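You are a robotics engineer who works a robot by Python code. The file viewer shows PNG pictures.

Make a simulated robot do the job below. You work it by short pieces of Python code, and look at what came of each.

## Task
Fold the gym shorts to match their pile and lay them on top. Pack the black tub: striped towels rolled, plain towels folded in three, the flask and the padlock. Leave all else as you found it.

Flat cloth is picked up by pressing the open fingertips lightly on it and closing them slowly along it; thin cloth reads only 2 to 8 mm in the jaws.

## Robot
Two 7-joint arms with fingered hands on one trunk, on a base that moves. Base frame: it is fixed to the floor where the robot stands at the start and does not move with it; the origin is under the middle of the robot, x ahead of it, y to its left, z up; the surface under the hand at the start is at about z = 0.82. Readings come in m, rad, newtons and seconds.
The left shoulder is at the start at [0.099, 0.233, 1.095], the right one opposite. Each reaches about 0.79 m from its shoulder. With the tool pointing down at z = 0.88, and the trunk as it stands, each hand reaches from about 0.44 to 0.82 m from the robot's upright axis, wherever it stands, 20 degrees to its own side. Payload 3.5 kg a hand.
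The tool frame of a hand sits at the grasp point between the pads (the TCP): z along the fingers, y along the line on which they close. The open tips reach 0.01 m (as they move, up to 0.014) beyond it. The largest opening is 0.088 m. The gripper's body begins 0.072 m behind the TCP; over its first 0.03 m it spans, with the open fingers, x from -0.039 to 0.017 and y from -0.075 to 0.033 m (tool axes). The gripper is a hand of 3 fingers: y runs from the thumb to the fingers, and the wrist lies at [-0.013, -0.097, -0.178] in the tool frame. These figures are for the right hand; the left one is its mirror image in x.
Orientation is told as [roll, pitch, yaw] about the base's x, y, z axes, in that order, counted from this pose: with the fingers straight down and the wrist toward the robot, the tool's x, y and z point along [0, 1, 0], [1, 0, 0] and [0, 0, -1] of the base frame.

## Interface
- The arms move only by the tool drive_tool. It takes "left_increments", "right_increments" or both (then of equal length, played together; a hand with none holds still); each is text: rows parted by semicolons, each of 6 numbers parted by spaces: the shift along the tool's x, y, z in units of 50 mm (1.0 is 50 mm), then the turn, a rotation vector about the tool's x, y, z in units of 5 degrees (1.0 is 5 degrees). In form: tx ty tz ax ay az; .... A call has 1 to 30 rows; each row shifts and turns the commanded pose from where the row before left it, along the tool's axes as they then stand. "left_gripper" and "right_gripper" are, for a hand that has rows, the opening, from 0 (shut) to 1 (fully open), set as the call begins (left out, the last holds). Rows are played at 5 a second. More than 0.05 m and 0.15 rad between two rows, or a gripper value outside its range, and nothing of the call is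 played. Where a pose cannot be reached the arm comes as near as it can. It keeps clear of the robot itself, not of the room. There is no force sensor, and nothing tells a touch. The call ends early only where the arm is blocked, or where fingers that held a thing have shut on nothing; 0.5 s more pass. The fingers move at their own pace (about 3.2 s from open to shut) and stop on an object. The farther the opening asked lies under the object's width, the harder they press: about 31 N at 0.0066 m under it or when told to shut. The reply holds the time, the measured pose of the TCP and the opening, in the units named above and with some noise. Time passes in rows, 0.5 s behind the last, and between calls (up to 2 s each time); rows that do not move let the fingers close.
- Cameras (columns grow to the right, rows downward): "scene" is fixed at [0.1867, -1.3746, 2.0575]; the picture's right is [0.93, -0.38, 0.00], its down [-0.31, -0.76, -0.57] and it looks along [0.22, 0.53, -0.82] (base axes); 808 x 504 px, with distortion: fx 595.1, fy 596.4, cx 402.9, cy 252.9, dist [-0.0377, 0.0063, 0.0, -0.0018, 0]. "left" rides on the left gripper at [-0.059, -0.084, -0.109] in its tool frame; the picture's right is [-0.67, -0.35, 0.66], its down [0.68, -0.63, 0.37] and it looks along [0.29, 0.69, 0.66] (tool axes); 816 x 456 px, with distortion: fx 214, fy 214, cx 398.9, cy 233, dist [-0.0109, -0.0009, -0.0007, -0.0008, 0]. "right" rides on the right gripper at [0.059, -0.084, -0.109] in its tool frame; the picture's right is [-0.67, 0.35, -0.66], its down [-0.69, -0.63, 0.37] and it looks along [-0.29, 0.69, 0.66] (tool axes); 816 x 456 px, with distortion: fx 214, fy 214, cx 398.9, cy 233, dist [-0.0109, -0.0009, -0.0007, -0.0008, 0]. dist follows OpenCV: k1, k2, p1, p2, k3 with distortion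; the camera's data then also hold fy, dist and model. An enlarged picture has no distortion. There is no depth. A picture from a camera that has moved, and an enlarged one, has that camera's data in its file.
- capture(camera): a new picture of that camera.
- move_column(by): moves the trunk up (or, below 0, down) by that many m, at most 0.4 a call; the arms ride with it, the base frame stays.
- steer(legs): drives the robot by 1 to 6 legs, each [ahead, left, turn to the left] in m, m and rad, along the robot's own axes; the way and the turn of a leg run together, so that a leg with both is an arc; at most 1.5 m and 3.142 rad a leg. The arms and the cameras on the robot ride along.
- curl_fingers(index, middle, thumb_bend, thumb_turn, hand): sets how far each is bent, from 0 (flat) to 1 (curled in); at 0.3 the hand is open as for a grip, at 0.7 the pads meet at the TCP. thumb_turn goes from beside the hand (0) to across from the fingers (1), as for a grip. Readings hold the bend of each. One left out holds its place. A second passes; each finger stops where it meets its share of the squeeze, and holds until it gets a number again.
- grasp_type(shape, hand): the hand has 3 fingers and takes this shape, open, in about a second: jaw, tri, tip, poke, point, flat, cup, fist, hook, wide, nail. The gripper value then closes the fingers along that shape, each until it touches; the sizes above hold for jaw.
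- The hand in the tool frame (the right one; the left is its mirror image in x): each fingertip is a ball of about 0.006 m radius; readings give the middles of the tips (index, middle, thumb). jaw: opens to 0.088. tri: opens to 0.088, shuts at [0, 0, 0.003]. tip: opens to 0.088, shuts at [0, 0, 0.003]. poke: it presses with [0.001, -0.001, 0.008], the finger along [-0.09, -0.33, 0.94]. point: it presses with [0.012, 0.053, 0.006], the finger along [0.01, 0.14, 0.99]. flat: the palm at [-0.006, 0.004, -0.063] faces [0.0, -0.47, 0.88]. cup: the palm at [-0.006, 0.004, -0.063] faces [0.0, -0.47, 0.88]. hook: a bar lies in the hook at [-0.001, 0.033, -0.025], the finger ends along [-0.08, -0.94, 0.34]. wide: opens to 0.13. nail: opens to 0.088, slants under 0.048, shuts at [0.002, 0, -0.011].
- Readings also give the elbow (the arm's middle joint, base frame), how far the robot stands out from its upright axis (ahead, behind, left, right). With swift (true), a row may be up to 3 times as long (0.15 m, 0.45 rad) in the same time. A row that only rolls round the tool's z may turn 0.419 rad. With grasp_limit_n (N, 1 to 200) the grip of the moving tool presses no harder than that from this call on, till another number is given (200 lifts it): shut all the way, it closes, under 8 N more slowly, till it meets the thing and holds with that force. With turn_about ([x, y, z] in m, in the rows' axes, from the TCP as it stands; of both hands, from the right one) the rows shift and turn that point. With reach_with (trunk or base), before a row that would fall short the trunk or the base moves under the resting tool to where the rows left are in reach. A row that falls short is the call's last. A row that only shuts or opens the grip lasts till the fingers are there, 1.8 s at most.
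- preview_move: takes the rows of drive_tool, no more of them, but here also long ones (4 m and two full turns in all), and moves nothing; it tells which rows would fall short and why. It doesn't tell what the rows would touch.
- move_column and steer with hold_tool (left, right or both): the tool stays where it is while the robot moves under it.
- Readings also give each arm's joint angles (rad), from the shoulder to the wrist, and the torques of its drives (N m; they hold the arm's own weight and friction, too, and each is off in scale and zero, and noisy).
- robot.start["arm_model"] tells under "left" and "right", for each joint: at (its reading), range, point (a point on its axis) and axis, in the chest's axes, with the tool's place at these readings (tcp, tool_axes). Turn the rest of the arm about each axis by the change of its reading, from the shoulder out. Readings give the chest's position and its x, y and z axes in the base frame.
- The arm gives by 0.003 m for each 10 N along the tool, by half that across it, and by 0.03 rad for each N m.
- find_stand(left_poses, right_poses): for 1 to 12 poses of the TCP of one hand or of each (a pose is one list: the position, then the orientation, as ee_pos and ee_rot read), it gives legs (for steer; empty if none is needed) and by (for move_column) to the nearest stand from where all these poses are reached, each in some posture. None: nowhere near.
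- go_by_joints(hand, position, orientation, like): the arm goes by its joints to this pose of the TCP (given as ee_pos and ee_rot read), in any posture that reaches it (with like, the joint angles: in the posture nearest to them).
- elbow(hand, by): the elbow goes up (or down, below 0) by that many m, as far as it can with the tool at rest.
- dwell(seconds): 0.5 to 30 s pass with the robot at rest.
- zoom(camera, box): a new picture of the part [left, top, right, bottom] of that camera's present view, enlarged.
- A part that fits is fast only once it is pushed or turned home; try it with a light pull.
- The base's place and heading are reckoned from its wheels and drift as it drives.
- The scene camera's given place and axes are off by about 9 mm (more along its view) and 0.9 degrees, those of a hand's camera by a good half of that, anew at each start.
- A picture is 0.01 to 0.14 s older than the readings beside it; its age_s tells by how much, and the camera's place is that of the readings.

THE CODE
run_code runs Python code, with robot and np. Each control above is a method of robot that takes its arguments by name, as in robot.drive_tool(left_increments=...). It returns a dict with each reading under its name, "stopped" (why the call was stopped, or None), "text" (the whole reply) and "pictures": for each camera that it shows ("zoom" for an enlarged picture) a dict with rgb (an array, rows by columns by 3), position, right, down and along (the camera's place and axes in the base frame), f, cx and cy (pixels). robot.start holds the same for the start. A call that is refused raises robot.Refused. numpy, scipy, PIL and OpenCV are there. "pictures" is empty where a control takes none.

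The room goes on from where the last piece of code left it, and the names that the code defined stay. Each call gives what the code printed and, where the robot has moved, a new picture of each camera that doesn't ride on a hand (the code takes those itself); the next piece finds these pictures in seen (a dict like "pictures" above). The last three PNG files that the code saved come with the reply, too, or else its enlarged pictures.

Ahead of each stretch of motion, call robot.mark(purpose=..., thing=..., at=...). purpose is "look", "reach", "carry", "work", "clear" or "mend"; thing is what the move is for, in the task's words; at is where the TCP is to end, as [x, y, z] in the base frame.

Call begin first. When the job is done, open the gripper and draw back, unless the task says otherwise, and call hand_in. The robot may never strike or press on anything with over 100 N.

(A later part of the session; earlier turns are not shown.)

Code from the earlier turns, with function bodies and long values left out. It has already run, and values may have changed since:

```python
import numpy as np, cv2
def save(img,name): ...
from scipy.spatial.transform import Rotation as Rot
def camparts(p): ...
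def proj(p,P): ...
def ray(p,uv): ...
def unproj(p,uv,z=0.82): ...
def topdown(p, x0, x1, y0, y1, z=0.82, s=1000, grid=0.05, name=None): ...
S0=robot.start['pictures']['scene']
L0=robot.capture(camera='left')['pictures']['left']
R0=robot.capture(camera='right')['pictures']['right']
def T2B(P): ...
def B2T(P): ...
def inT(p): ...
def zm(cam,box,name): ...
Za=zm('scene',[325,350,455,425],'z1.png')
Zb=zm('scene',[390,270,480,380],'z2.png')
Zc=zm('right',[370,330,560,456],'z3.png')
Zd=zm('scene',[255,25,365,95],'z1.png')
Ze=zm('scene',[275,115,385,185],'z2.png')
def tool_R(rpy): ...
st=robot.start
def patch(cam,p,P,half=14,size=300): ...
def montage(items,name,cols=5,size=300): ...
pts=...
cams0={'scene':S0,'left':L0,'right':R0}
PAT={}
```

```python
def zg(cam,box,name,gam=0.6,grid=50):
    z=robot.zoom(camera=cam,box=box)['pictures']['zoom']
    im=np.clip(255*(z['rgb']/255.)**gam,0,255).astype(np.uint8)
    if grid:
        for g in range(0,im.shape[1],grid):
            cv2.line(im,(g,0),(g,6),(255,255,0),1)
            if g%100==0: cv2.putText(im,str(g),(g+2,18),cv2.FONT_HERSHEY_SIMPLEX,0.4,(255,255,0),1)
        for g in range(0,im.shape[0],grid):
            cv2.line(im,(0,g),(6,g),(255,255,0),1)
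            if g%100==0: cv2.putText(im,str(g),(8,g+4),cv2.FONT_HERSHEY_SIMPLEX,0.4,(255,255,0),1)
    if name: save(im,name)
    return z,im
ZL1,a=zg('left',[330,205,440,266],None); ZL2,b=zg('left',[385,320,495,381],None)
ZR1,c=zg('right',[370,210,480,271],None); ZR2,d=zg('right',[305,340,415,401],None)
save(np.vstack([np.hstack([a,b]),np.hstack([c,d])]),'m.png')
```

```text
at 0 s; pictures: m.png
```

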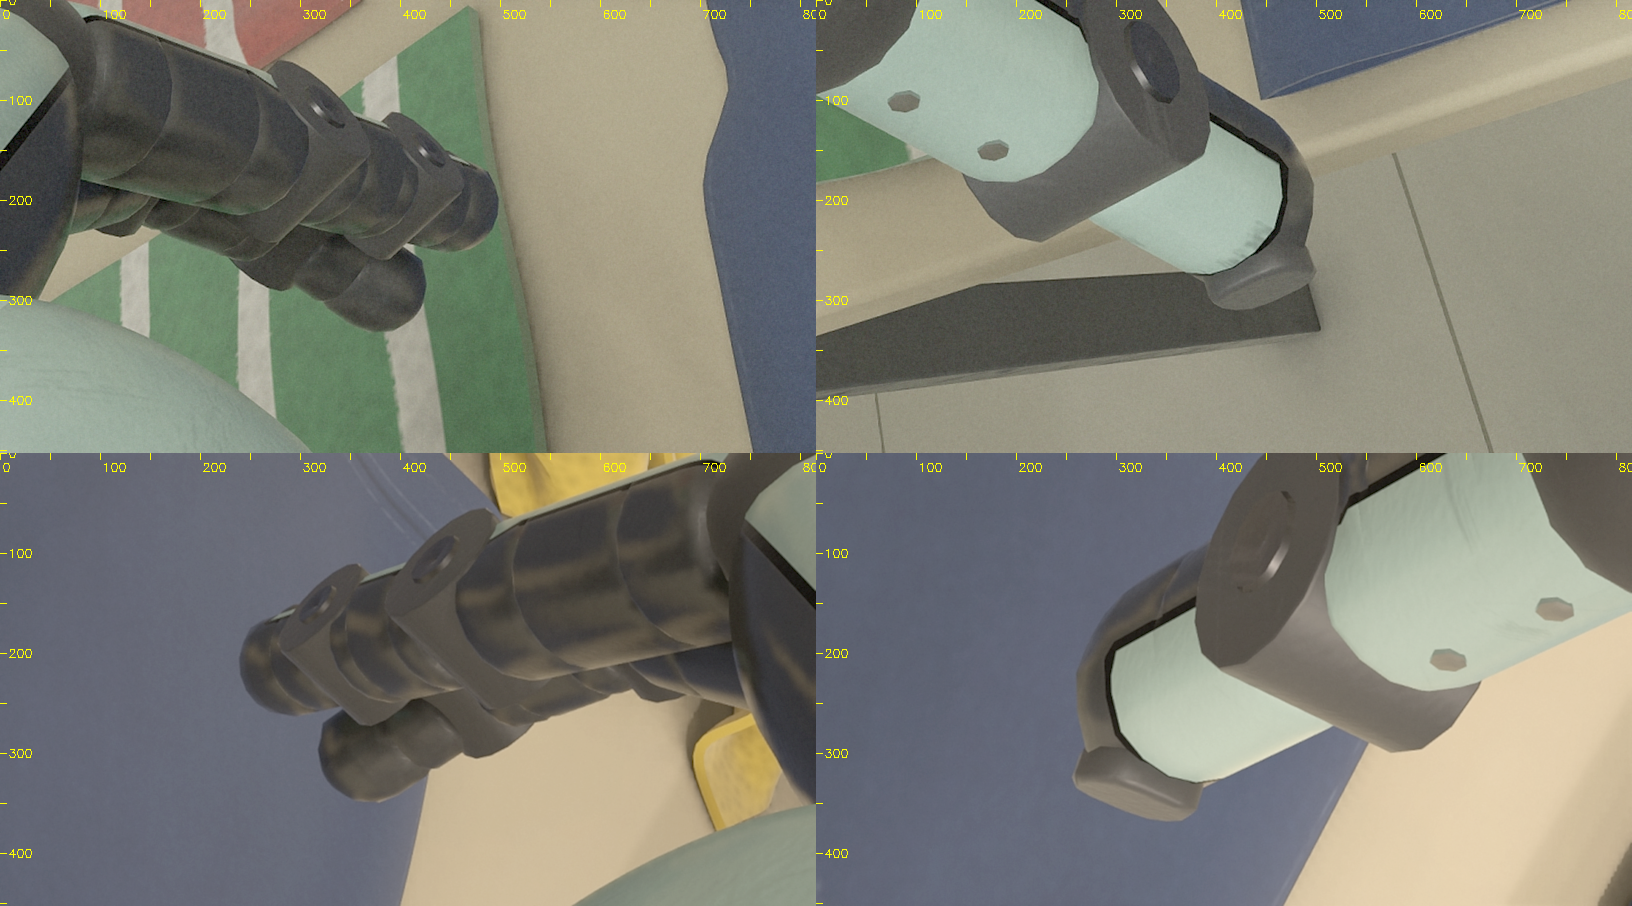

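```python
from scipy.optimize import least_squares
obs=[]
m={'scene':{'hemLo':(147,147),'hemLi':(151,155),'hemRi':(150,150),'crotch':(155,152),'red_nr':(150,146),'red_fr':(149,147),'grn_fr':(149,147),'grn_nl':(152,152)},
'left':{'hemLo':(137,155),'hemLi':(144,154),'crotch':(148,156),'red_nr':(149,152),'red_fr':(150,158),'grn_fr':(149,158),'grn_nl':(153,153)},
'right':{'hemLi':(146,150),'hemRi':(153,151),'crotch':(156,152),'red_nr':(151,148),'red_fr':(150,144),'grn_fr':(145,143)}}
for cam in m:
    for k,v in m[cam].items():
        _,z,c=PAT[cam,k]; obs.append((cam,z,k,c+np.array(v)-150,3.0))
tipsB={h:np.array(st[h+'_ee_pos'])+np.array(st[h+'_fingertips'])@tool_R(st[h+'_ee_rot']).T for h in ('left','right')}
fixed=[('left',ZL1,tipsB['left'][0],(451,203),7),('left',ZL1,tipsB['left'][1],(379,285),7),('left',ZL2,tipsB['left'][2],(415,195),14),
('right',ZR1,tipsB['right'][0],(289,214),7),('right',ZR1,tipsB['right'][1],(367,301),7),('right',ZR2,tipsB['right'][2],(350,240),14),
('scene',Zd,tipsB['left'][0],(518,343),4),('scene',Zd,tipsB['left'][2],(272,392),4),('scene',Ze,tipsB['right'][1],(551,334),4),('scene',Ze,tipsB['right'][2],(253,394),4)]
def corr(p,x):
    # x: shift (3) and turn (3) in the nominal camera's axes
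    return None
NOM={'scene':np.array([S0['right'],S0['down'],S0['along']]),'left':np.array([L0['right'],L0['down'],L0['along']]),'right':np.array([R0['right'],R0['down'],R0['along']])}
def corr(p,x,N=None):
    q=dict(p); R=np.array([p['right'],p['down'],p['along']],float)
    if N is None: N=R
    q['position']=np.array(p['position'])+x[:3]@N
    dR=Rot.from_rotvec(x[3:]@N).as_matrix()
    R2=R@dR.T
    q['right'],q['down'],q['along']=R2
    return q
names=list(m['scene']); ci={'scene':0,'left':1,'right':2}
def res(X):
    r=[]; zt=X[18]; P=X[19:].reshape(-1,3)
    for cam,z,k,uv,s in obs:
        r+=list((proj(corr(z,X[6*ci[cam]:6*ci[cam]+6],NOM[cam]),P[names.index(k)])[0]-uv)/s)
    for cam,z,Pp,uv,s in fixed:
        r+=list((proj(corr(z,X[6*ci[cam]:6*ci[cam]+6],NOM[cam]),Pp)[0]-np.array(uv))/s)
    r+=list(X[:3]/np.array([.009,.009,.015]))+list(X[3:6]/0.0157)
    for i in (1,2): r+=list(X[6*i:6*i+3]/0.006)+list(X[6*i+3:6*i+6]/0.009)
    r+=list((P[:,2]-zt-0.004)/0.0015); r.append((zt-0.82)/0.006)
    return np.array(r)
X0=np.r_[np.zeros(18),0.82,np.concatenate([T2B([*pts['scene'][k],0.824]) for k in names])]
sol=least_squares(res,X0,x_scale=0.01); X=sol.x
np.set_printoptions(precision=4,suppress=True,linewidth=150)
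print(X[:18].reshape(3,6),X[18]); print(np.round(sol.fun,1)); print(dict(zip(names,B2T(X[19:].reshape(-1,3)))))
print(np.sqrt(np.diag(np.linalg.inv(sol.jac.T@sol.jac)))[:19])
CAL={c:X[6*i:6*i+6].copy() for c,i in ci.items()}
topdown(inT(corr(S0,CAL['scene'])),0.35,1.25,-1.1,0.75,z=X[18]+0.003,s=850,name='t0.png')
```

```text
[[-0.0064 -0.0091  0.0008  0.009   0.0069 -0.0052]
 [-0.004  -0.0063 -0.009  -0.0031  0.006   0.0047]
 [ 0.0012 -0.0112  0.0063  0.007  -0.0034 -0.0086]] 0.8195981015958079
[ 0.3  0.5 -0.3 -0.3  0.3 -0.3  0.4 -0.   0.1  0.5 -0.1 -0.2  0.2 -0.1  0.2  0.  -0.2  0.2 -0.   0.   0.3 -0.1 -0.2 -0.1  0.1  0.3 -0.2  0.   0.
  0.2  0.1  0.1 -0.   0.1 -0.2 -0.6 -0.1 -0.2  0.4  0.1 -0.2  0.3 -0.1  0.3  0.6 -0.6 -0.7 -0.2  0.2  0.9 -0.4 -1.1  0.5 -0.1 -0.6 -0.1 -0.3 -0.3
 -0.4 -0.4  0.1  0.3 -0.7 -1.   0.1  0.6  0.4 -0.3 -0.7 -1.1 -1.5 -0.3  0.7  0.5  0.2 -1.9  1.   0.8 -0.4 -1.   0.3 -0.  -0.1 -0.6 -0.   0.1  0.3
  0.1 -0.1]
{'hemLo': array([0.4368, 0.2004, 0.8241]), 'hemLi': array([ 0.4339, -0.0834,  0.8235]), 'hemRi': array([ 0.4333, -0.1514,  0.8235]), 'crotch': array([ 0.6221, -0.1184,  0.8227]), 'red_nr': array([0.7475, 0.236 , 0.8235]), 'red_fr': array([1.008 , 0.2339, 0.8237]), 'grn_fr': array([0.7086, 0.2356, 0.824 ]), 'grn_nl': array([0.462 , 0.6615, 0.8237])}
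[0.0048 0.0044 0.0085 0.0031 0.0034 0.0034 0.0009 0.0009 0.0013 0.0036 0.0035 0.003  0.0009 0.0009 0.0013 0.0036 0.0045 0.003  0.0017]
at 0 s; pictures: t0.png
```

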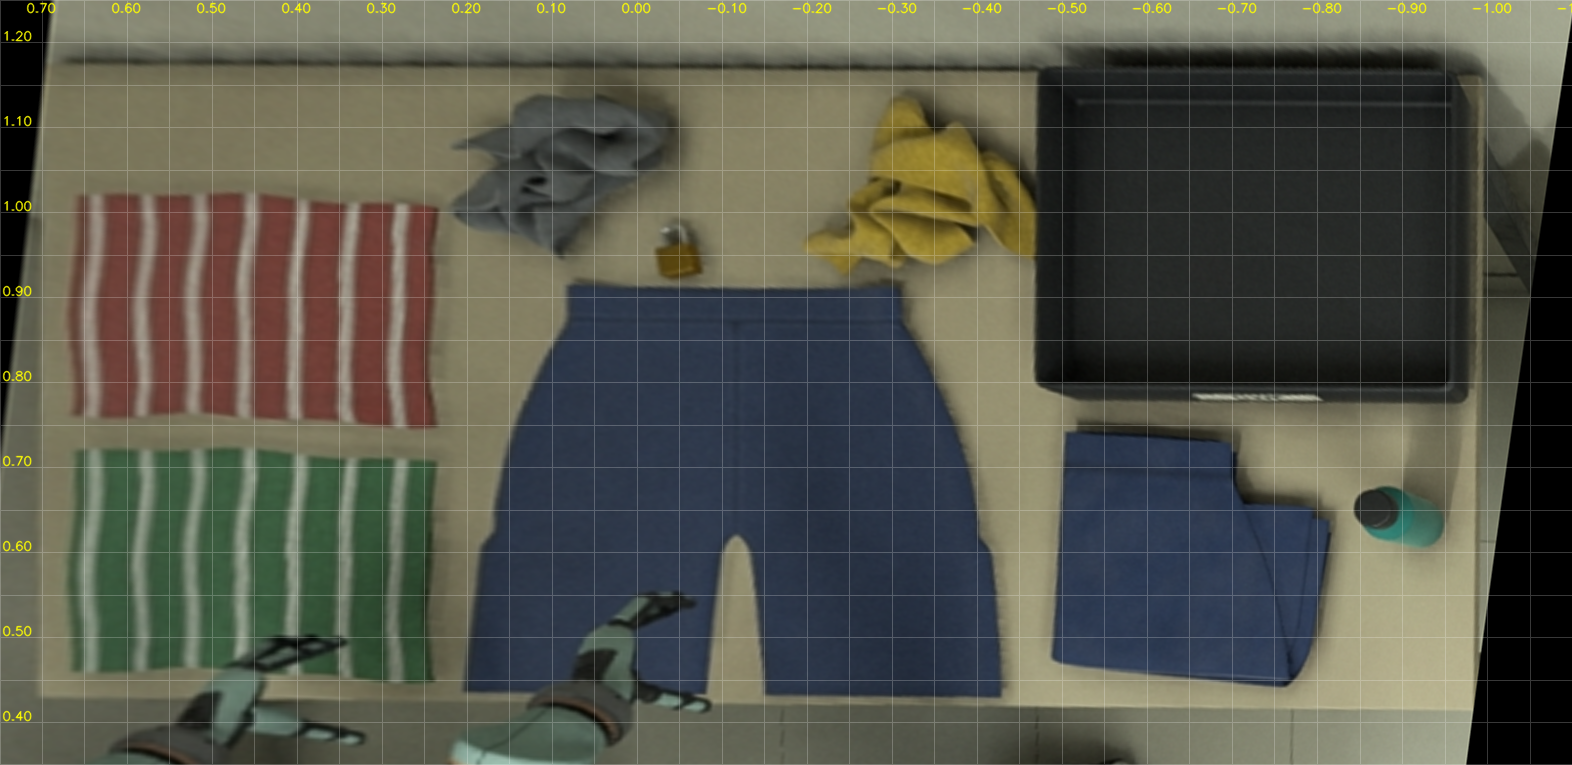

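```python
import time
TH=np.radians(-15.0); ZT=0.82
z,a=zg('scene',[440,180,520,240],None,gam=0.7); z,b=zg('scene',[305,235,395,285],None,gam=0.7)
z,c=zg('scene',[465,75,560,150],None,gam=0.8); z,d=zg('scene',[485,175,590,270],None,gam=0.8)
save(np.vstack([np.hstack([a,b]),np.hstack([c,d])]),'m.png')
z,a=zg('left',[370,20,520,130],None,gam=0.6); z,b=zg('right',[340,50,480,230],None,gam=0.6)
z,c=zg('left',[680,180,790,250],None,gam=0.6); z,d=zg('right',[280,390,400,456],None,gam=0.6)
save(np.vstack([np.hstack([a,b]),np.hstack([c,d])]),'m2.png')
zg('scene',[50,0,330,380],'m3.png',gam=0.6);
```

```text
at 0 s; pictures: m.png, m2.png, m3.png
```

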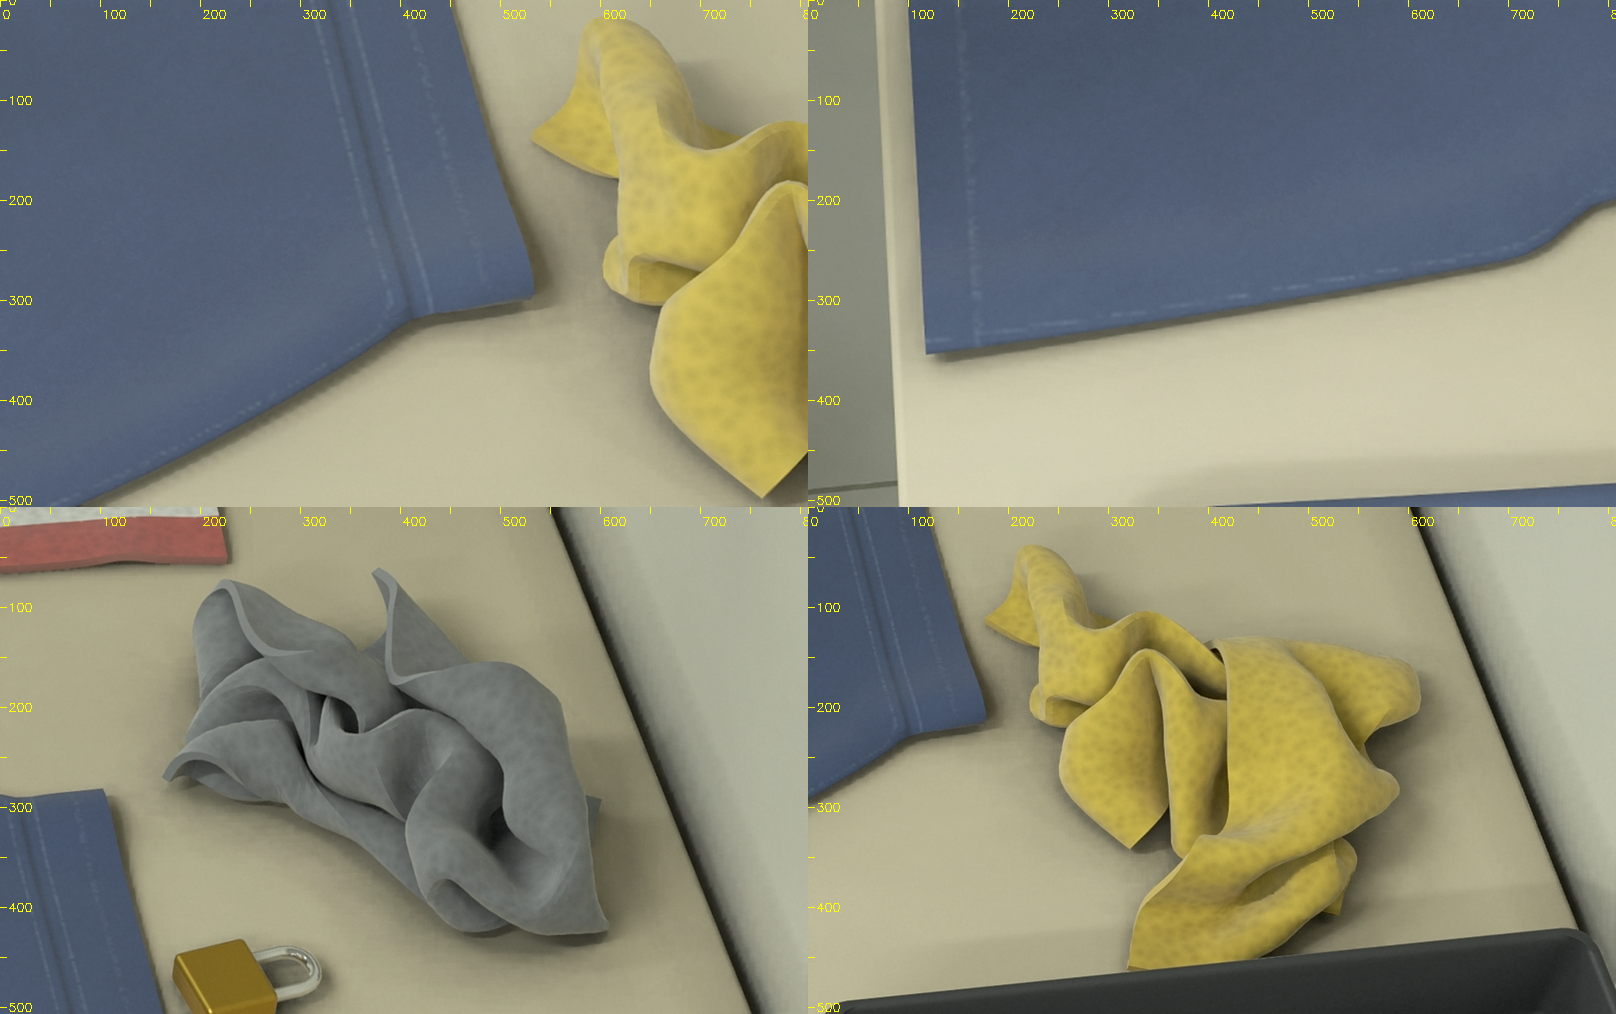

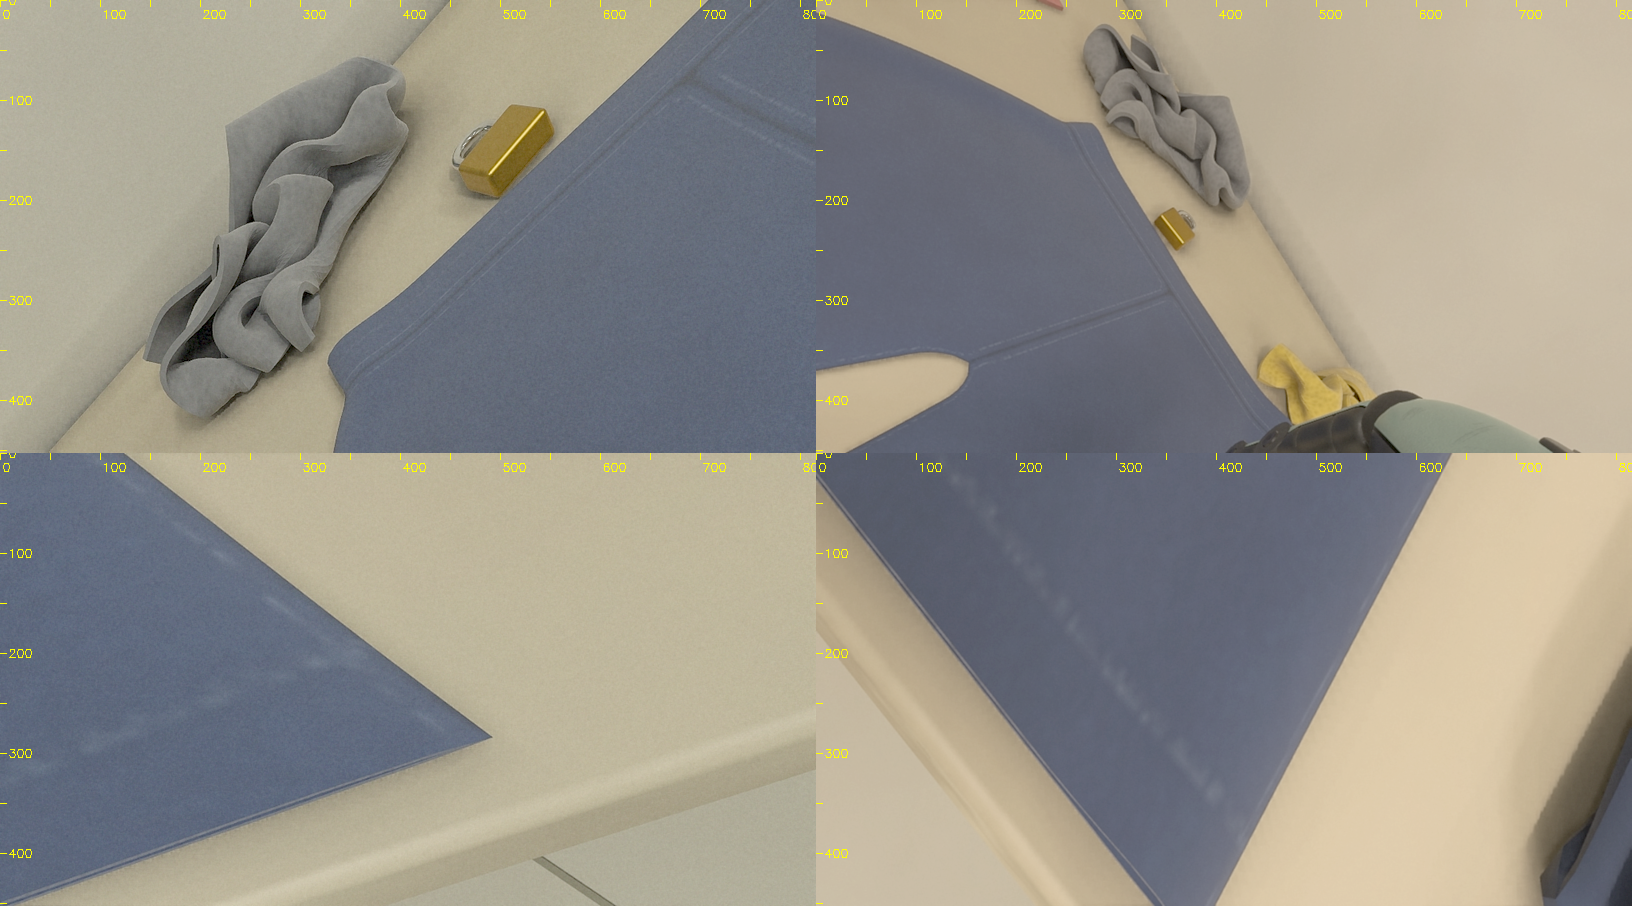

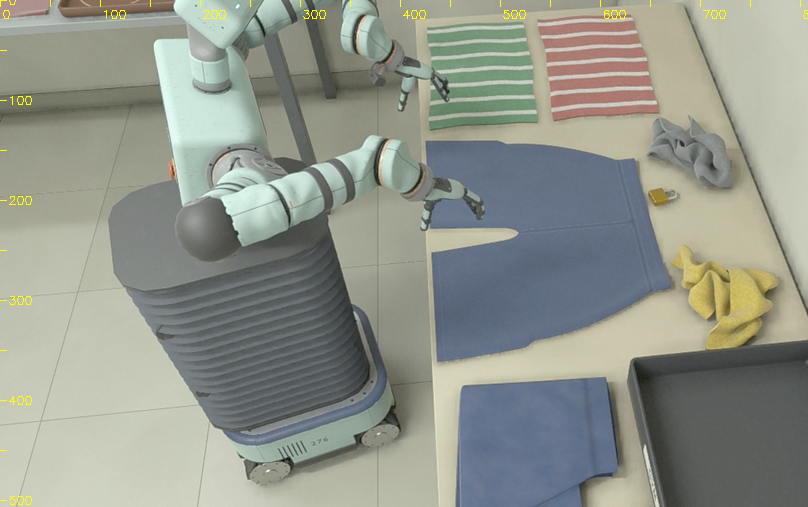

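```python
Sc=corr(S0,CAL['scene']); Zr=corr(z if False else robot.zoom(camera='scene',box=[50,0,330,380])['pictures']['zoom'],CAL['scene'],NOM['scene'])
for nm,uv in (('plate back-right',(118,284)),('plate back right2',(135,292)),('plate back-left',(108,208)),('plate front-left',(305,160)),('plate front right',(330,232)),('plate fr2',(318,255))):
    print(nm,[np.round(unproj(Zr,uv,zz)[0,:2],3) for zz in (0.7,0.75,0.8,0.85,0.9)])
for nm,uv in (('wheel fr bottom',(384,448)),('wheel br bottom',(270,486))):
    print(nm,unproj(Zr,uv,0.0))
for nm,uv in (('bumper front',(388,385)),('bumper front2',(362,312)),('bumper back',(228,435))):
    print(nm,[np.round(unproj(Zr,uv,zz)[0,:2],3) for zz in (0.15,0.2,0.25)])
Lc=corr(L0,CAL['left']); Rc=corr(R0,CAL['right'])
a=topdown(Lc,-0.1,0.7,-0.5,0.5,z=0.0,s=700); b=topdown(Lc,-0.1,0.7,-0.5,0.5,z=0.2,s=700)
c=topdown(Rc,-0.1,0.7,-0.5,0.5,z=0.0,s=700); d=topdown(Rc,-0.1,0.7,-0.5,0.5,z=0.2,s=700)
save(np.vstack([np.hstack([a,b]),np.hstack([c,d])]),'m.png')
Zt,a=zg('scene',[440,240,700,490],'m2.png',gam=0.55)
Zk,a=zg('scene',[390,405,480,485],'m3.png',gam=0.8)
```

```text
plate back-right [array([-0.275,  0.024]), array([-0.258, -0.027]), array([-0.241, -0.078]), array([-0.225, -0.129]), array([-0.208, -0.18 ])]
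plate back right2 [array([-0.242, -0.014]), array([-0.227, -0.063]), array([-0.211, -0.113]), array([-0.195, -0.163]), array([-0.18 , -0.212])]
plate back-left [array([-0.278,  0.279]), array([-0.261,  0.219]), array([-0.244,  0.159]), array([-0.227,  0.098]), array([-0.21 ,  0.038])]
plate front-left [array([0.197, 0.273]), array([0.196, 0.213]), array([0.196, 0.153]), array([0.195, 0.093]), array([0.195, 0.033])]
plate front right [array([0.199, 0.005]), array([ 0.199, -0.045]), array([ 0.198, -0.096]), array([ 0.197, -0.146]), array([ 0.197, -0.196])]
plate fr2 [array([ 0.157, -0.056]), array([ 0.158, -0.104]), array([ 0.159, -0.152]), array([ 0.16, -0.2 ]), array([ 0.161, -0.248])]
wheel fr bottom [[ 0.1578 -0.1984  0.    ]]
wheel br bottom [[-0.1738 -0.1948  0.    ]]
bumper front [array([ 0.224, -0.091]), array([ 0.223, -0.125]), array([ 0.222, -0.158])]
bumper front2 [array([0.22 , 0.194]), array([0.219, 0.153]), array([0.218, 0.112])]
bumper back [array([-0.226, -0.085]), array([-0.215, -0.119]), array([-0.205, -0.152])]
at 0 s; pictures: m.png, m2.png, m3.png
```

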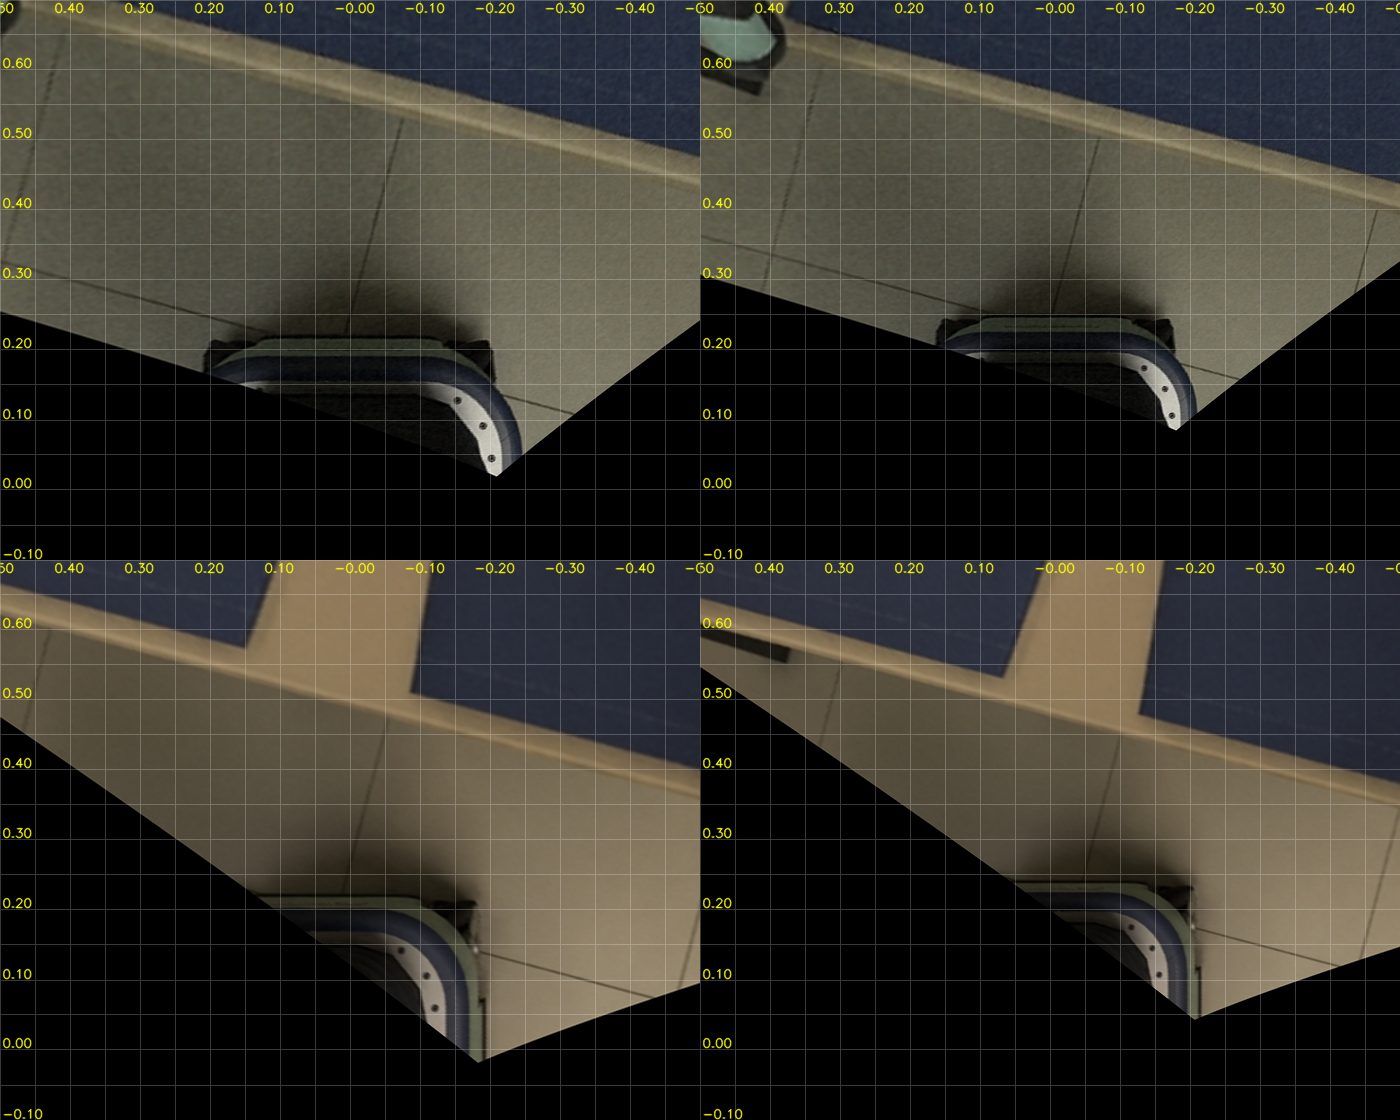

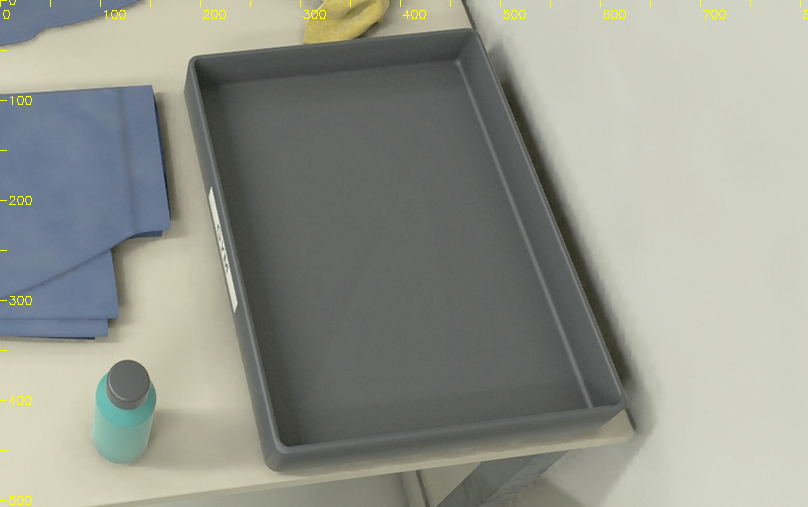

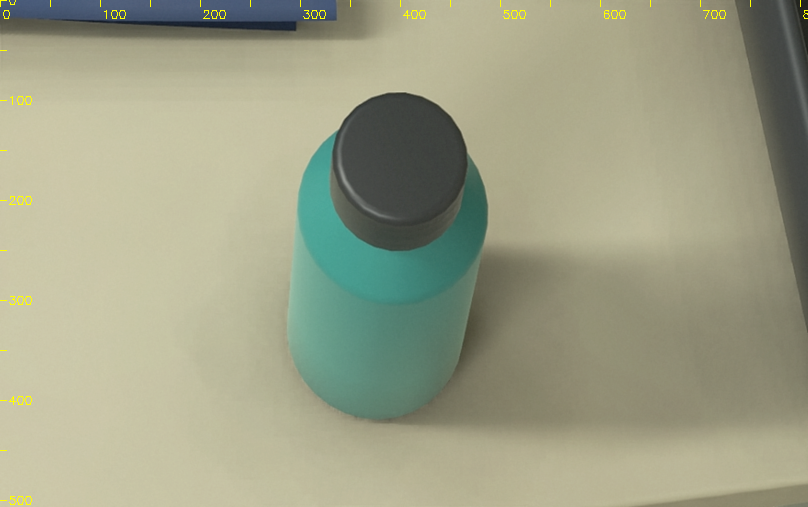

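```python
def sc(z): return inT(corr(z,CAL['scene'],NOM['scene']))
Zt_=sc(Zt); Zk_=sc(Zk)
print('tub bottom outer near-right',unproj(Zt_,[(272,470)],0.82))
for zz in (0.88,0.89,0.90,0.91):
    print(zz,unproj(Zt_,[(192,59),(474,31),(623,403),(281,452)],zz)[:,:2].round(3).tolist())
print('floor',unproj(Zt_,[(204,86),(459,64)],0.826))
print('flask base',unproj(Zk_,[(375,338),(287,335),(463,345),(378,420)],0.82))
for zz in (0.95,0.97,0.98,0.99,1.0): print(zz,unproj(Zk_,[(400,157),(334,157),(467,157)],zz).round(4).tolist())
for zz in (0.92,0.93,0.94,0.95): print(zz,unproj(Zk_,[(393,212),(298,210),(488,214)],zz).round(4).tolist())
Za_=sc(Za);Zb_=sc(Zb)
for zz in (0.82,0.83,0.84,0.85,0.86):
    print(zz,'top: waistL,waistR',unproj(Zb_,[(457,58),(498,390)],zz)[:,:2].round(3).tolist(),'hemR top, hemR low, fold',unproj(Za_,[(650,324),(618,381),(578,391),(75,322),(46,310)],zz)[:,:2].round(3).tolist())
Zc_=inT(corr(Zc,CAL['right'],NOM['right']))
def tri(lst):
    A=np.zeros((3,3)); b=np.zeros(3)
    for p,uv in lst:
        c,D=ray(p,uv); d=D[0]; M=np.eye(3)-np.outer(d,d); A+=M; b+=M@c
    P=np.linalg.solve(A,b)
    return P,[round(float(np.linalg.norm(np.cross(P-ray(p,uv)[0],ray(p,uv)[1][0]))),4) for p,uv in lst]
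print('pile waistR',tri([(Zb_,(498,390)),(Zc_,(539,213))]))
print('tub rim near right',tri([(Zt_,(278,452)),(Zc_,(802,440))]))
AM=robot.start['arm_model']
def rodr(a,t):
    a=np.array(a)/np.linalg.norm(a); K=np.array([[0,-a[2],a[1]],[a[2],0,-a[0]],[-a[1],a[0],0]]); return np.eye(3)+np.sin(t)*K+(1-np.cos(t))*K@K
AMn={h:{k:np.array(v,float) for k,v in AM[h].items()} for h in AM}
def fk(h,q):
    A=AMn[h]; R=np.eye(3); t=np.zeros(3); P=[];W=[]
    for i in range(7):
        p=R@A['point'][i]+t; w=R@A['axis'][i]; P.append(p); W.append(w)
        Ri=rodr(w,q[i]-A['at'][i]); R=Ri@R; t=Ri@(t-p)+p
    return R@A['tcp']+t, R@A['tool_axes'].T, np.array(P),np.array(W)
def ik(h,p,Rm,q0,it=60,qref=None,wn=0.0):
    q=np.array(q0,float); lo,hi=AMn[h]['range'].T; lo=lo+0.03;hi=hi-0.03
    for k in range(it):
        pc,Rc_,P,W=fk(h,q)
        e=np.r_[p-pc,0.2*Rot.from_matrix(Rm@Rc_.T).as_rotvec()]
        if np.linalg.norm(e)<3e-4: break
        J=np.vstack([np.cross(W,pc-P).T,0.2*W.T])
        for _ in range(3):
            dq=J.T@np.linalg.solve(J@J.T+1e-4*np.eye(6),e)
            bad=((q<=lo+1e-6)&(dq<0))|((q>=hi-1e-6)&(dq>0))
            if not bad.any(): break
            J[:,bad]=0
        n=np.abs(dq).max()
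        if n>0.3: dq*=0.3/n
        q=np.clip(q+dq,lo,hi)
    return q,np.linalg.norm(e)
print(robot.start['text'])
```

```text
tub bottom outer near-right [[ 0.792  -0.9672  0.82  ]]
0.88 [[0.792, -0.502], [1.142, -0.502], [1.143, -0.961], [0.792, -0.966]]
0.89 [[0.79, -0.508], [1.137, -0.509], [1.138, -0.964], [0.79, -0.969]]
0.9 [[0.787, -0.515], [1.132, -0.515], [1.133, -0.967], [0.788, -0.971]]
0.91 [[0.785, -0.521], [1.127, -0.522], [1.127, -0.969], [0.785, -0.974]]
floor [[ 0.8111 -0.508   0.826 ]
 [ 1.135  -0.514   0.826 ]]
flask base [[ 0.644  -0.9166  0.82  ]
 [ 0.6154 -0.9121  0.82  ]
 [ 0.6724 -0.9224  0.82  ]
 [ 0.641  -0.9426  0.82  ]]
0.95 [[0.6479, -0.9011, 0.95], [0.628, -0.8987, 0.95], [0.6681, -0.9036, 0.95]]
0.97 [[0.6458, -0.9078, 0.97], [0.6263, -0.9054, 0.97], [0.6656, -0.9102, 0.97]]
0.98 [[0.6447, -0.9111, 0.98], [0.6254, -0.9087, 0.98], [0.6644, -0.9135, 0.98]]
0.99 [[0.6437, -0.9144, 0.99], [0.6246, -0.9121, 0.99], [0.6631, -0.9168, 0.99]]
1.0 [[0.6426, -0.9178, 1.0], [0.6237, -0.9154, 1.0], [0.6619, -0.9201, 1.0]]
0.92 [[0.6462, -0.9079, 0.92], [0.6172, -0.9037, 0.92], [0.6753, -0.9121, 0.92]]
0.93 [[0.6452, -0.9111, 0.93], [0.6165, -0.9069, 0.93], [0.674, -0.9152, 0.93]]
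0.94 [[0.6442, -0.9143, 0.94], [0.6157, -0.9101, 0.94], [0.6727, -0.9184, 0.94]]
0.95 [[0.6432, -0.9174, 0.95], [0.615, -0.9134, 0.95], [0.6715, -0.9215, 0.95]]
0.82 top: waistL,waistR [[0.749, -0.495], [0.736, -0.691]] hemR top, hemR low, fold [[0.661, -0.789], [0.647, -0.808], [0.633, -0.81], [0.461, -0.763], [0.451, -0.758]]
0.83 top: waistL,waistR [[0.747, -0.502], [0.734, -0.696]] hemR top, hemR low, fold [[0.66, -0.792], [0.646, -0.812], [0.632, -0.813], [0.461, -0.767], [0.451, -0.762]]
0.84 top: waistL,waistR [[0.745, -0.508], [0.733, -0.7]] hemR top, hemR low, fold [[0.659, -0.796], [0.645, -0.815], [0.631, -0.817], [0.462, -0.771], [0.452, -0.766]]
0.85 top: waistL,waistR [[0.743, -0.514], [0.731, -0.705]] hemR top, hemR low, fold [[0.658, -0.8], [0.644, -0.819], [0.63, -0.821], [0.462, -0.776], [0.453, -0.77]]
0.86 top: waistL,waistR [[0.742, -0.52], [0.73, -0.71]] hemR top, hemR low, fold [[0.657, -0.804], [0.643, -0.823], [0.63, -0.825], [0.463, -0.78], [0.453, -0.774]]
pile waistR (array([ 0.7358, -0.7004,  0.8445]), [0.004, 0.004])
tub rim near right (array([ 0.789 , -0.9673,  0.8885]), [0.0019, 0.0019])
time: 0.0
left_ee_pos: [0.4672, 0.016, 0.985]
left_ee_rot: [0.002, 0.002, 0.0]
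left_finger_gap: 0.0876
left_shape: jaw
left_bend: [0.3, 0.3, 0.3, 0.97]
left_fingertips: [[-0.0052, 0.0493, 0.0019], [0.0085, 0.0502, 0.0033], [0.0001, -0.0495, 0.0008]]
left_joint angles: [1.796, 0.754, -1.136, 2.096, 1.869, -2.164, 2.414]
left_joint torques: [12.33, 3.32, 5.51, -0.66, -0.36, -0.16, 0.01]
left_elbow: [0.388, 0.315, 1.136]
right_ee_pos: [0.4045, -0.3815, 1.0324]
right_ee_rot: [0.002, 0.002, 0.002]
right_finger_gap: 0.0876
right_shape: jaw
right_bend: [0.3, 0.3, 0.3, 0.97]
right_fingertips: [[0.0049, 0.0492, 0.002], [-0.0079, 0.0501, 0.0024], [0.0001, -0.0495, 0.0014]]
right_joint angles: [1.112, 2.34, -0.784, 2.304, 2.084, -0.937, 0.805]
right_joint torques: [2.88, 6.23, 4.5, -3.69, -0.09, 0.29, 0.12]
right_elbow: [0.033, -0.482, 1.25]
trunk travel left (down, up): [-0.165, 0.29]
robot x, y, heading: [0.0006, -0.0017, 0.005]
stands out: [0.53, 0.23, 0.37, 0.56]
chest position: [0.0396, -0.0013, 1.0837]
chest axes: [[0.975, 0.0003, -0.2223], [0.0, 1.0, 0.0012], [0.2223, -0.0012, 0.975]]
at 0 s; pictures: none, as the robot has not moved
```

```python
from scipy.spatial.transform import Slerp
R0m=np.array([[0,1,0],[1,0,0],[0,0,-1]],float).T
RTB=Rot.from_euler('z',TH).as_matrix()
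def ori(yaw=0,pitch=0,roll=0):
    # table frame, degrees. roll about the hand's own forward axis, pitch>0: fingers point back to the robot, <0: forward
    return Rot.from_euler('xyz',[roll,pitch,yaw],degrees=True).as_matrix()@R0m
def rpy(Rb): return Rot.from_matrix(Rb@R0m.T).as_euler('xyz')
STATE=dict(robot.start)
def meas(h,s=None):
    s=s or STATE
    return B2T(s[h+'_ee_pos']), RTB.T@tool_R(s[h+'_ee_rot'])
def rows_from(p0,R0_,poses):
    out=[]; p,R=np.array(p0),R0_
    for q,Rq in poses:
        out.append(np.r_[R.T@(np.array(q)-p)/0.05, np.degrees(Rot.from_matrix(R.T@Rq).as_rotvec())/5]); p,R=np.array(q),Rq
    return out
def txt(rows): return '; '.join(' '.join('%.5f'%x for x in r) for r in rows)
p,R=meas('left')
r=robot.preview_move(left_increments=txt(rows_from(p,R,[((0.8,0.2,0.9),ori(-20)),((1.0,0.2,0.83),ori(-20))])))
print(r)
def pose6(p,R): return list(T2B(p))+list(rpy(RTB@R))
print(robot.find_stand(left_poses=[pose6((1.1,0.1,0.85),ori())]))
print(robot.find_stand(left_poses=[pose6((0.875,0.06,0.83),ori()),pose6((0.875,-0.28,0.83),ori())],right_poses=[pose6((0.475,0.17,0.83),ori()),pose6((0.475,-0.39,0.83),ori())]))
print(robot.find_stand(right_poses=[pose6((0.875,0.06,0.83),ori()),pose6((0.875,-0.28,0.83),ori())],left_poses=[pose6((0.475,0.17,0.83),ori()),pose6((0.475,-0.39,0.83),ori())]))
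Zs=robot.zoom(camera='scene',box=[290,85,520,285])['pictures']['zoom']
topdown(sc(Zs),0.38,1.0,-0.5,0.3,z=0.824,s=1500,name='t0.png');
```

```text
{'stopped': None, 'text': 'left hand would fall short: row 1, 2 (row 1: the arm is stretched; short by 0.085 m and 0.14 rad; no clear posture reaches the last pose from here; it does with the base 0.3 m ahead and 0.0 to the left and the trunk moved by -0.15; with reach_with the robot looks for a place from which the rows are in reach)\nleft fingertips at the last pose, as now bent (base frame): [[1.054, -0.097, 0.831], [1.063, -0.086, 0.83], [0.976, -0.036, 0.831]]', 'left hand would fall short': 'row 1, 2 (row 1: the arm is stretched; short by 0.085 m and 0.14 rad; no clear posture reaches the last pose from here; it does with the base 0.3 m ahead and 0.0 to the left and the trunk moved by -0.15; with reach_with the robot looks for a place from which the rows are in reach)', 'left fingertips at the last pose, as now bent (base frame)': [[1.054, -0.097, 0.831], [1.063, -0.086, 0.83], [0.976, -0.036, 0.831]], 'pictures': {}}
{'stopped': None, 'text': 'legs: [[0.3, 0.0, 0.0], [0.0, 0.0, -1.047]]\nby: 0.0', 'legs': [[0.3, 0.0, 0.0], [0.0, 0.0, -1.047]], 'by': 0.0, 'pictures': {}}
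{'stopped': None, 'text': 'legs: None\nby: None', 'legs': None, 'by': None, 'pictures': {}}
{'stopped': None, 'text': 'legs: [[0.225, -0.15, 0.0], [0.0, 0.0, 1.571]]\nby: 0.0', 'legs': [[0.225, -0.15, 0.0], [0.0, 0.0, 1.571]], 'by': 0.0, 'pictures': {}}
at 0 s; pictures: scene, t0.png
```

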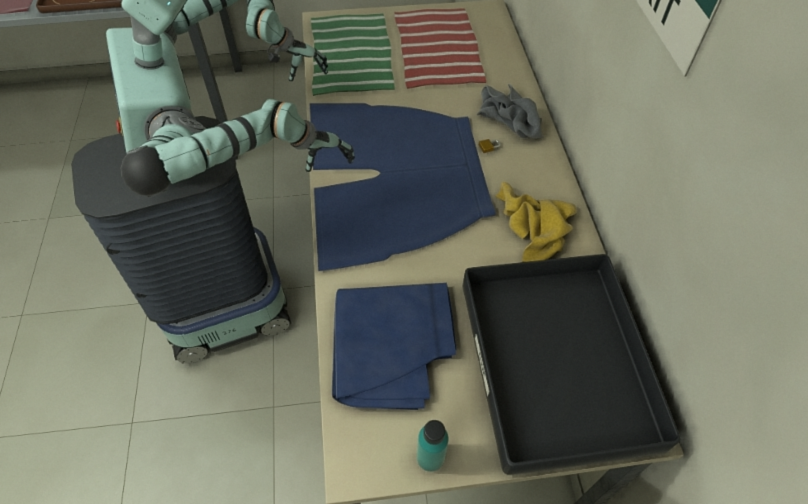

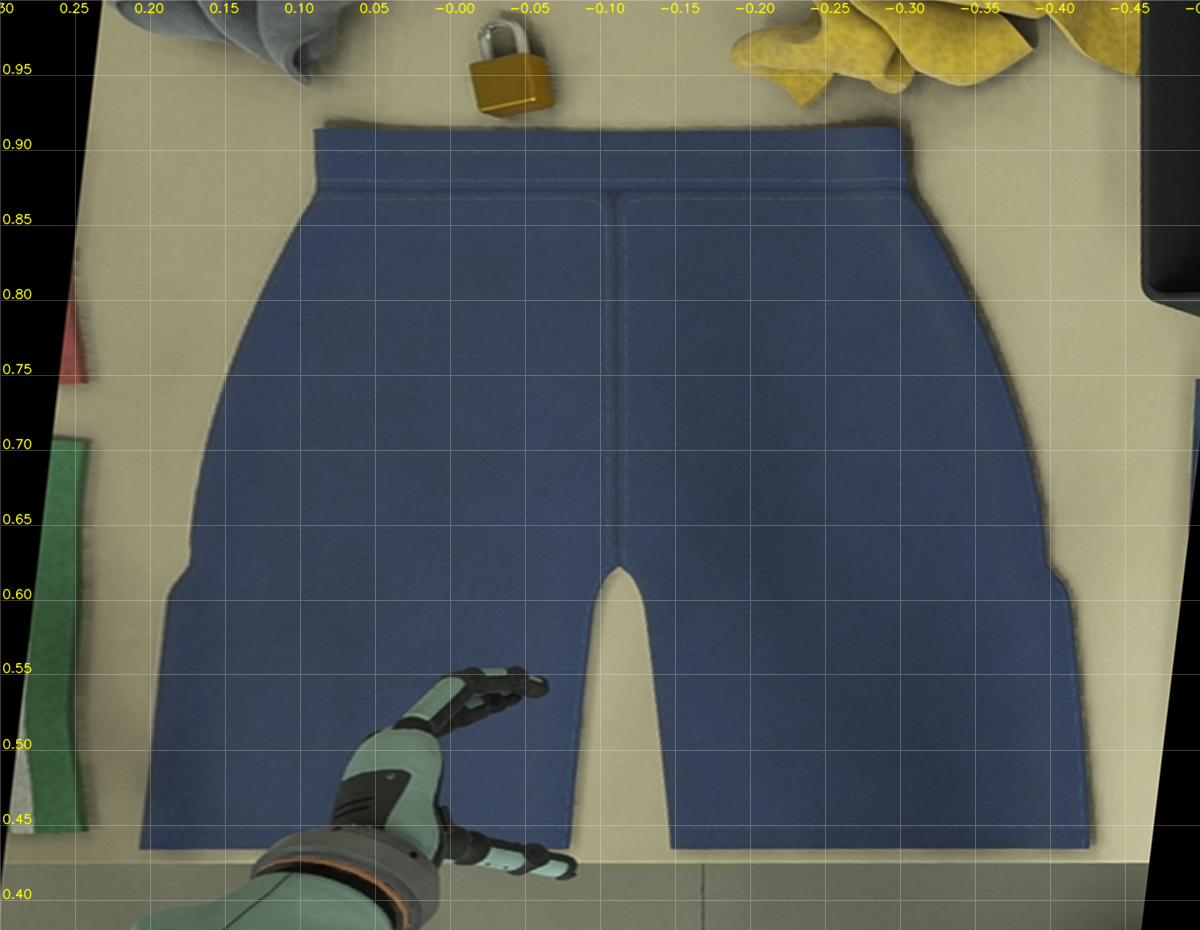

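```python
def base_T(s=None):
    s=s or STATE; x,y,h=s['robot x, y, heading']; p=B2T([x,y,0]); return np.array([p[0],p[1],np.degrees(h-TH)])
def rel(b,p,R):
    Rz=Rot.from_euler('z',b[2],degrees=True).as_matrix()
    return Rz.T@(np.array(p,float)-[b[0],b[1],0]),Rz.T@R
def unrel(b,p,R):
    Rz=Rot.from_euler('z',b[2],degrees=True).as_matrix()
    return Rz@p+[b[0],b[1],0],Rz@R
def prev(L=None,Rr=None,full=False):
    # L, Rr: lists of (base, p, R) or (p, R) in the table frame
    b0=base_T(); kw={}
    for h,lst in (('left',L),('right',Rr)):
        if not lst: continue
        ps=[unrel(b0,*rel(*e)) if len(e)==3 else e for e in lst]
        kw[h+'_increments']=txt(rows_from(*meas(h),ps))
    try: r=robot.preview_move(**kw)
    except robot.Refused as e: return 'REFUSED '+str(e)
    return r['text'] if full else ' | '.join(l for l in r['text'].split('\n') if 'fingertips' not in l)
VC=-0.111
def arc(u,r,ang,yaw,pitch,hs=0.8):
    a=np.radians(ang); return np.array([u,VC+r*np.cos(a),0.83+hs*r*np.sin(a)]),ori(yaw,pitch)
t=time.time()
print(base_T())
for b1,b2 in (((0.12,0.45,-50),(0.12,0.15,-50)),((0.12,0.35,-40),(0.12,0.1,-40)),((0.12,0.35,-60),(0.12,0.05,-60))):
    L=[(b1,(0.81,0.09,0.92),ori(-75))]+[(b1,*arc(0.81,0.18,a,-75,a/4)) for a in (0,30,60)]+[(b2,*arc(0.81,0.18,a,-75,a/4)) for a in (120,150,180)]
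    Rr=[(b1,(0.5,0.16,0.92),ori(-75))]+[(b1,*arc(0.5,0.26,a,-75,a/4)) for a in (0,30,60)]+[(b2,*arc(0.5,0.26,a,-75,a/4)) for a in (120,150,180)]
    print(b1,b2,prev(L,Rr),time.time()-t)
```

```text
[ 0.001  -0.0015 15.2865]
(0.12, 0.45, -50) (0.12, 0.15, -50) left hand would fall short: row 3, 4, 5, 6, 7 (row 3: the arm is stretched; short by 0.013 m and 0.017 rad; no clear posture reaches the last pose from here; it does with the base 0.2 m ahead and 0.0 to the left; with reach_with the robot looks for a place from which the rows are in reach) | right hand would fall short: row 7 (row 7: the arm is stretched; short by 0.056 m and 0.052 rad; the last pose is in reach with the trunk moved by -0.15 m; with reach_with the robot looks for a place from which the rows are in reach) 0.9846374988555908
(0.12, 0.35, -40) (0.12, 0.1, -40) left hand would fall short: row 4, 5, 6, 7 (row 4: the arm is stretched; short by 0.058 m and 0.087 rad; no clear posture reaches the last pose from here; it does with the base 0.2 m ahead and 0.0 to the left; with reach_with the robot looks for a place from which the rows are in reach) | right hand would fall short: row 1, 2, 3, 4, 5, 6, 7 (row 1: joint 2 at its end (1 is at the shoulder); short by 0.253 m and 0.297 rad; another posture of the arm reaches the last pose; with reach_with the robot looks for a place from which the rows are in reach) 1.7512037754058838
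(0.12, 0.35, -60) (0.12, 0.05, -60) left hand would fall short: row 7 (row 7: the arm is stretched; short by 0.075 m and 0.122 rad; the last pose is in reach with the trunk moved by -0.1 m; with reach_with the robot looks for a place from which the rows are in reach) | right hand would fall short: row 1, 2, 3, 4, 5, 6, 7 (row 1: joint 2 at its end (1 is at the shoulder); short by 0.367 m and 0.157 rad; the last pose is in reach with the trunk moved by -0.1 m; with reach_with the robot looks for a place from which the rows are in reach) 2.6867849826812744
at 0 s; pictures: scene
```

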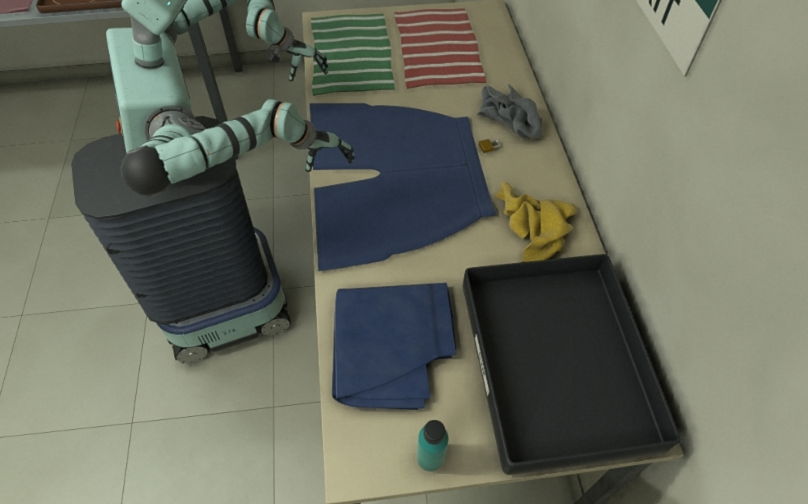

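```python
b0=base_T()
for x in (0.76,0.78,0.80,0.82,0.85,0.88,0.91,0.94,0.97,1.0):
    s=prev([((0,0,0),(0.6,0.23,0.9),ori()),((0,0,0),(x,0.23,0.83),ori())])
    print(x,s[:230])
for x in (0.45,0.4,0.35,0.3,0.26):
    s=prev([((0,0,0),(0.6,0.15,0.9),ori()),((0,0,0),(x,0.10,0.83),ori())])
    print(x,s[:230])
```

```text
0.76 every row is in reach
0.78 every row is in reach
0.8 left hand would fall short: row 2 (row 2: the arm is stretched; short by 0.018 m and 0.0 rad; the last pose is in reach with the trunk moved by -0.15 m; with reach_with the robot looks for a place from which the rows are in reach)
0.82 left hand would fall short: row 2 (row 2: the arm is stretched; short by 0.038 m and 0.0 rad; the last pose is in reach with the trunk moved by -0.1 m; with reach_with the robot looks for a place from which the rows are in reach)
0.85 left hand would fall short: row 2 (row 2: the arm is stretched; short by 0.068 m and 0.0 rad; the last pose is in reach with the trunk moved by -0.15 m; with reach_with the robot looks for a place from which the rows are in reach)
0.88 left hand would fall short: row 2 (row 2: the arm is stretched; short by 0.098 m and 0.0 rad; no clear posture reaches the last pose from here; it does with the base 0.1 m ahead and 0.0 to the left and the trunk moved by -0.15; wi
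0.91 left hand would fall short: row 2 (row 2: the arm is stretched; short by 0.129 m and 0.0 rad; no clear posture reaches the last pose from here; it does with the base 0.1 m ahead and 0.0 to the left and the trunk moved by -0.15; wi
0.94 left hand would fall short: row 2 (row 2: the arm is stretched; short by 0.158 m and 0.0 rad; no clear posture reaches the last pose from here; it does with the base 0.2 m ahead and 0.0 to the left; with reach_with the robot looks
0.97 left hand would fall short: row 2 (row 2: the arm is stretched; short by 0.187 m and 0.0 rad; no clear posture reaches the last pose from here; it does with the base 0.2 m ahead and 0.0 to the left and the trunk moved by -0.15; wi
1.0 left hand would fall short: row 2 (row 2: the arm is stretched; short by 0.217 m and 0.0 rad; no clear posture reaches the last pose from here; it does with the base 0.2 m ahead and 0.0 to the left and the trunk moved by -0.15; wi
0.45 every row is in reach
0.4 every row is in reach
0.35 left hand would fall short: row 2 (row 2: joint 4, 6 at its end (1 is at the shoulder); short by 0.035 m and 0.0 rad; the last pose is in reach with the trunk moved by 0.05 m; with reach_with the robot looks for a place from which
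0.3 left hand would fall short: row 2 (row 2: joint 4, 6 at its end (1 is at the shoulder); short by 0.097 m and 0.0 rad; the last pose is in reach with the trunk moved by 0.1 m; with reach_with the robot looks for a place from which 
0.26 left hand would fall short: row 2 (row 2: joint 4 at its end (1 is at the shoulder); short by 0.147 m and 0.0 rad; the last pose is in reach with the trunk moved by 0.1 m; with reach_with the robot looks for a place from which the
at 0 s; pictures: scene
```

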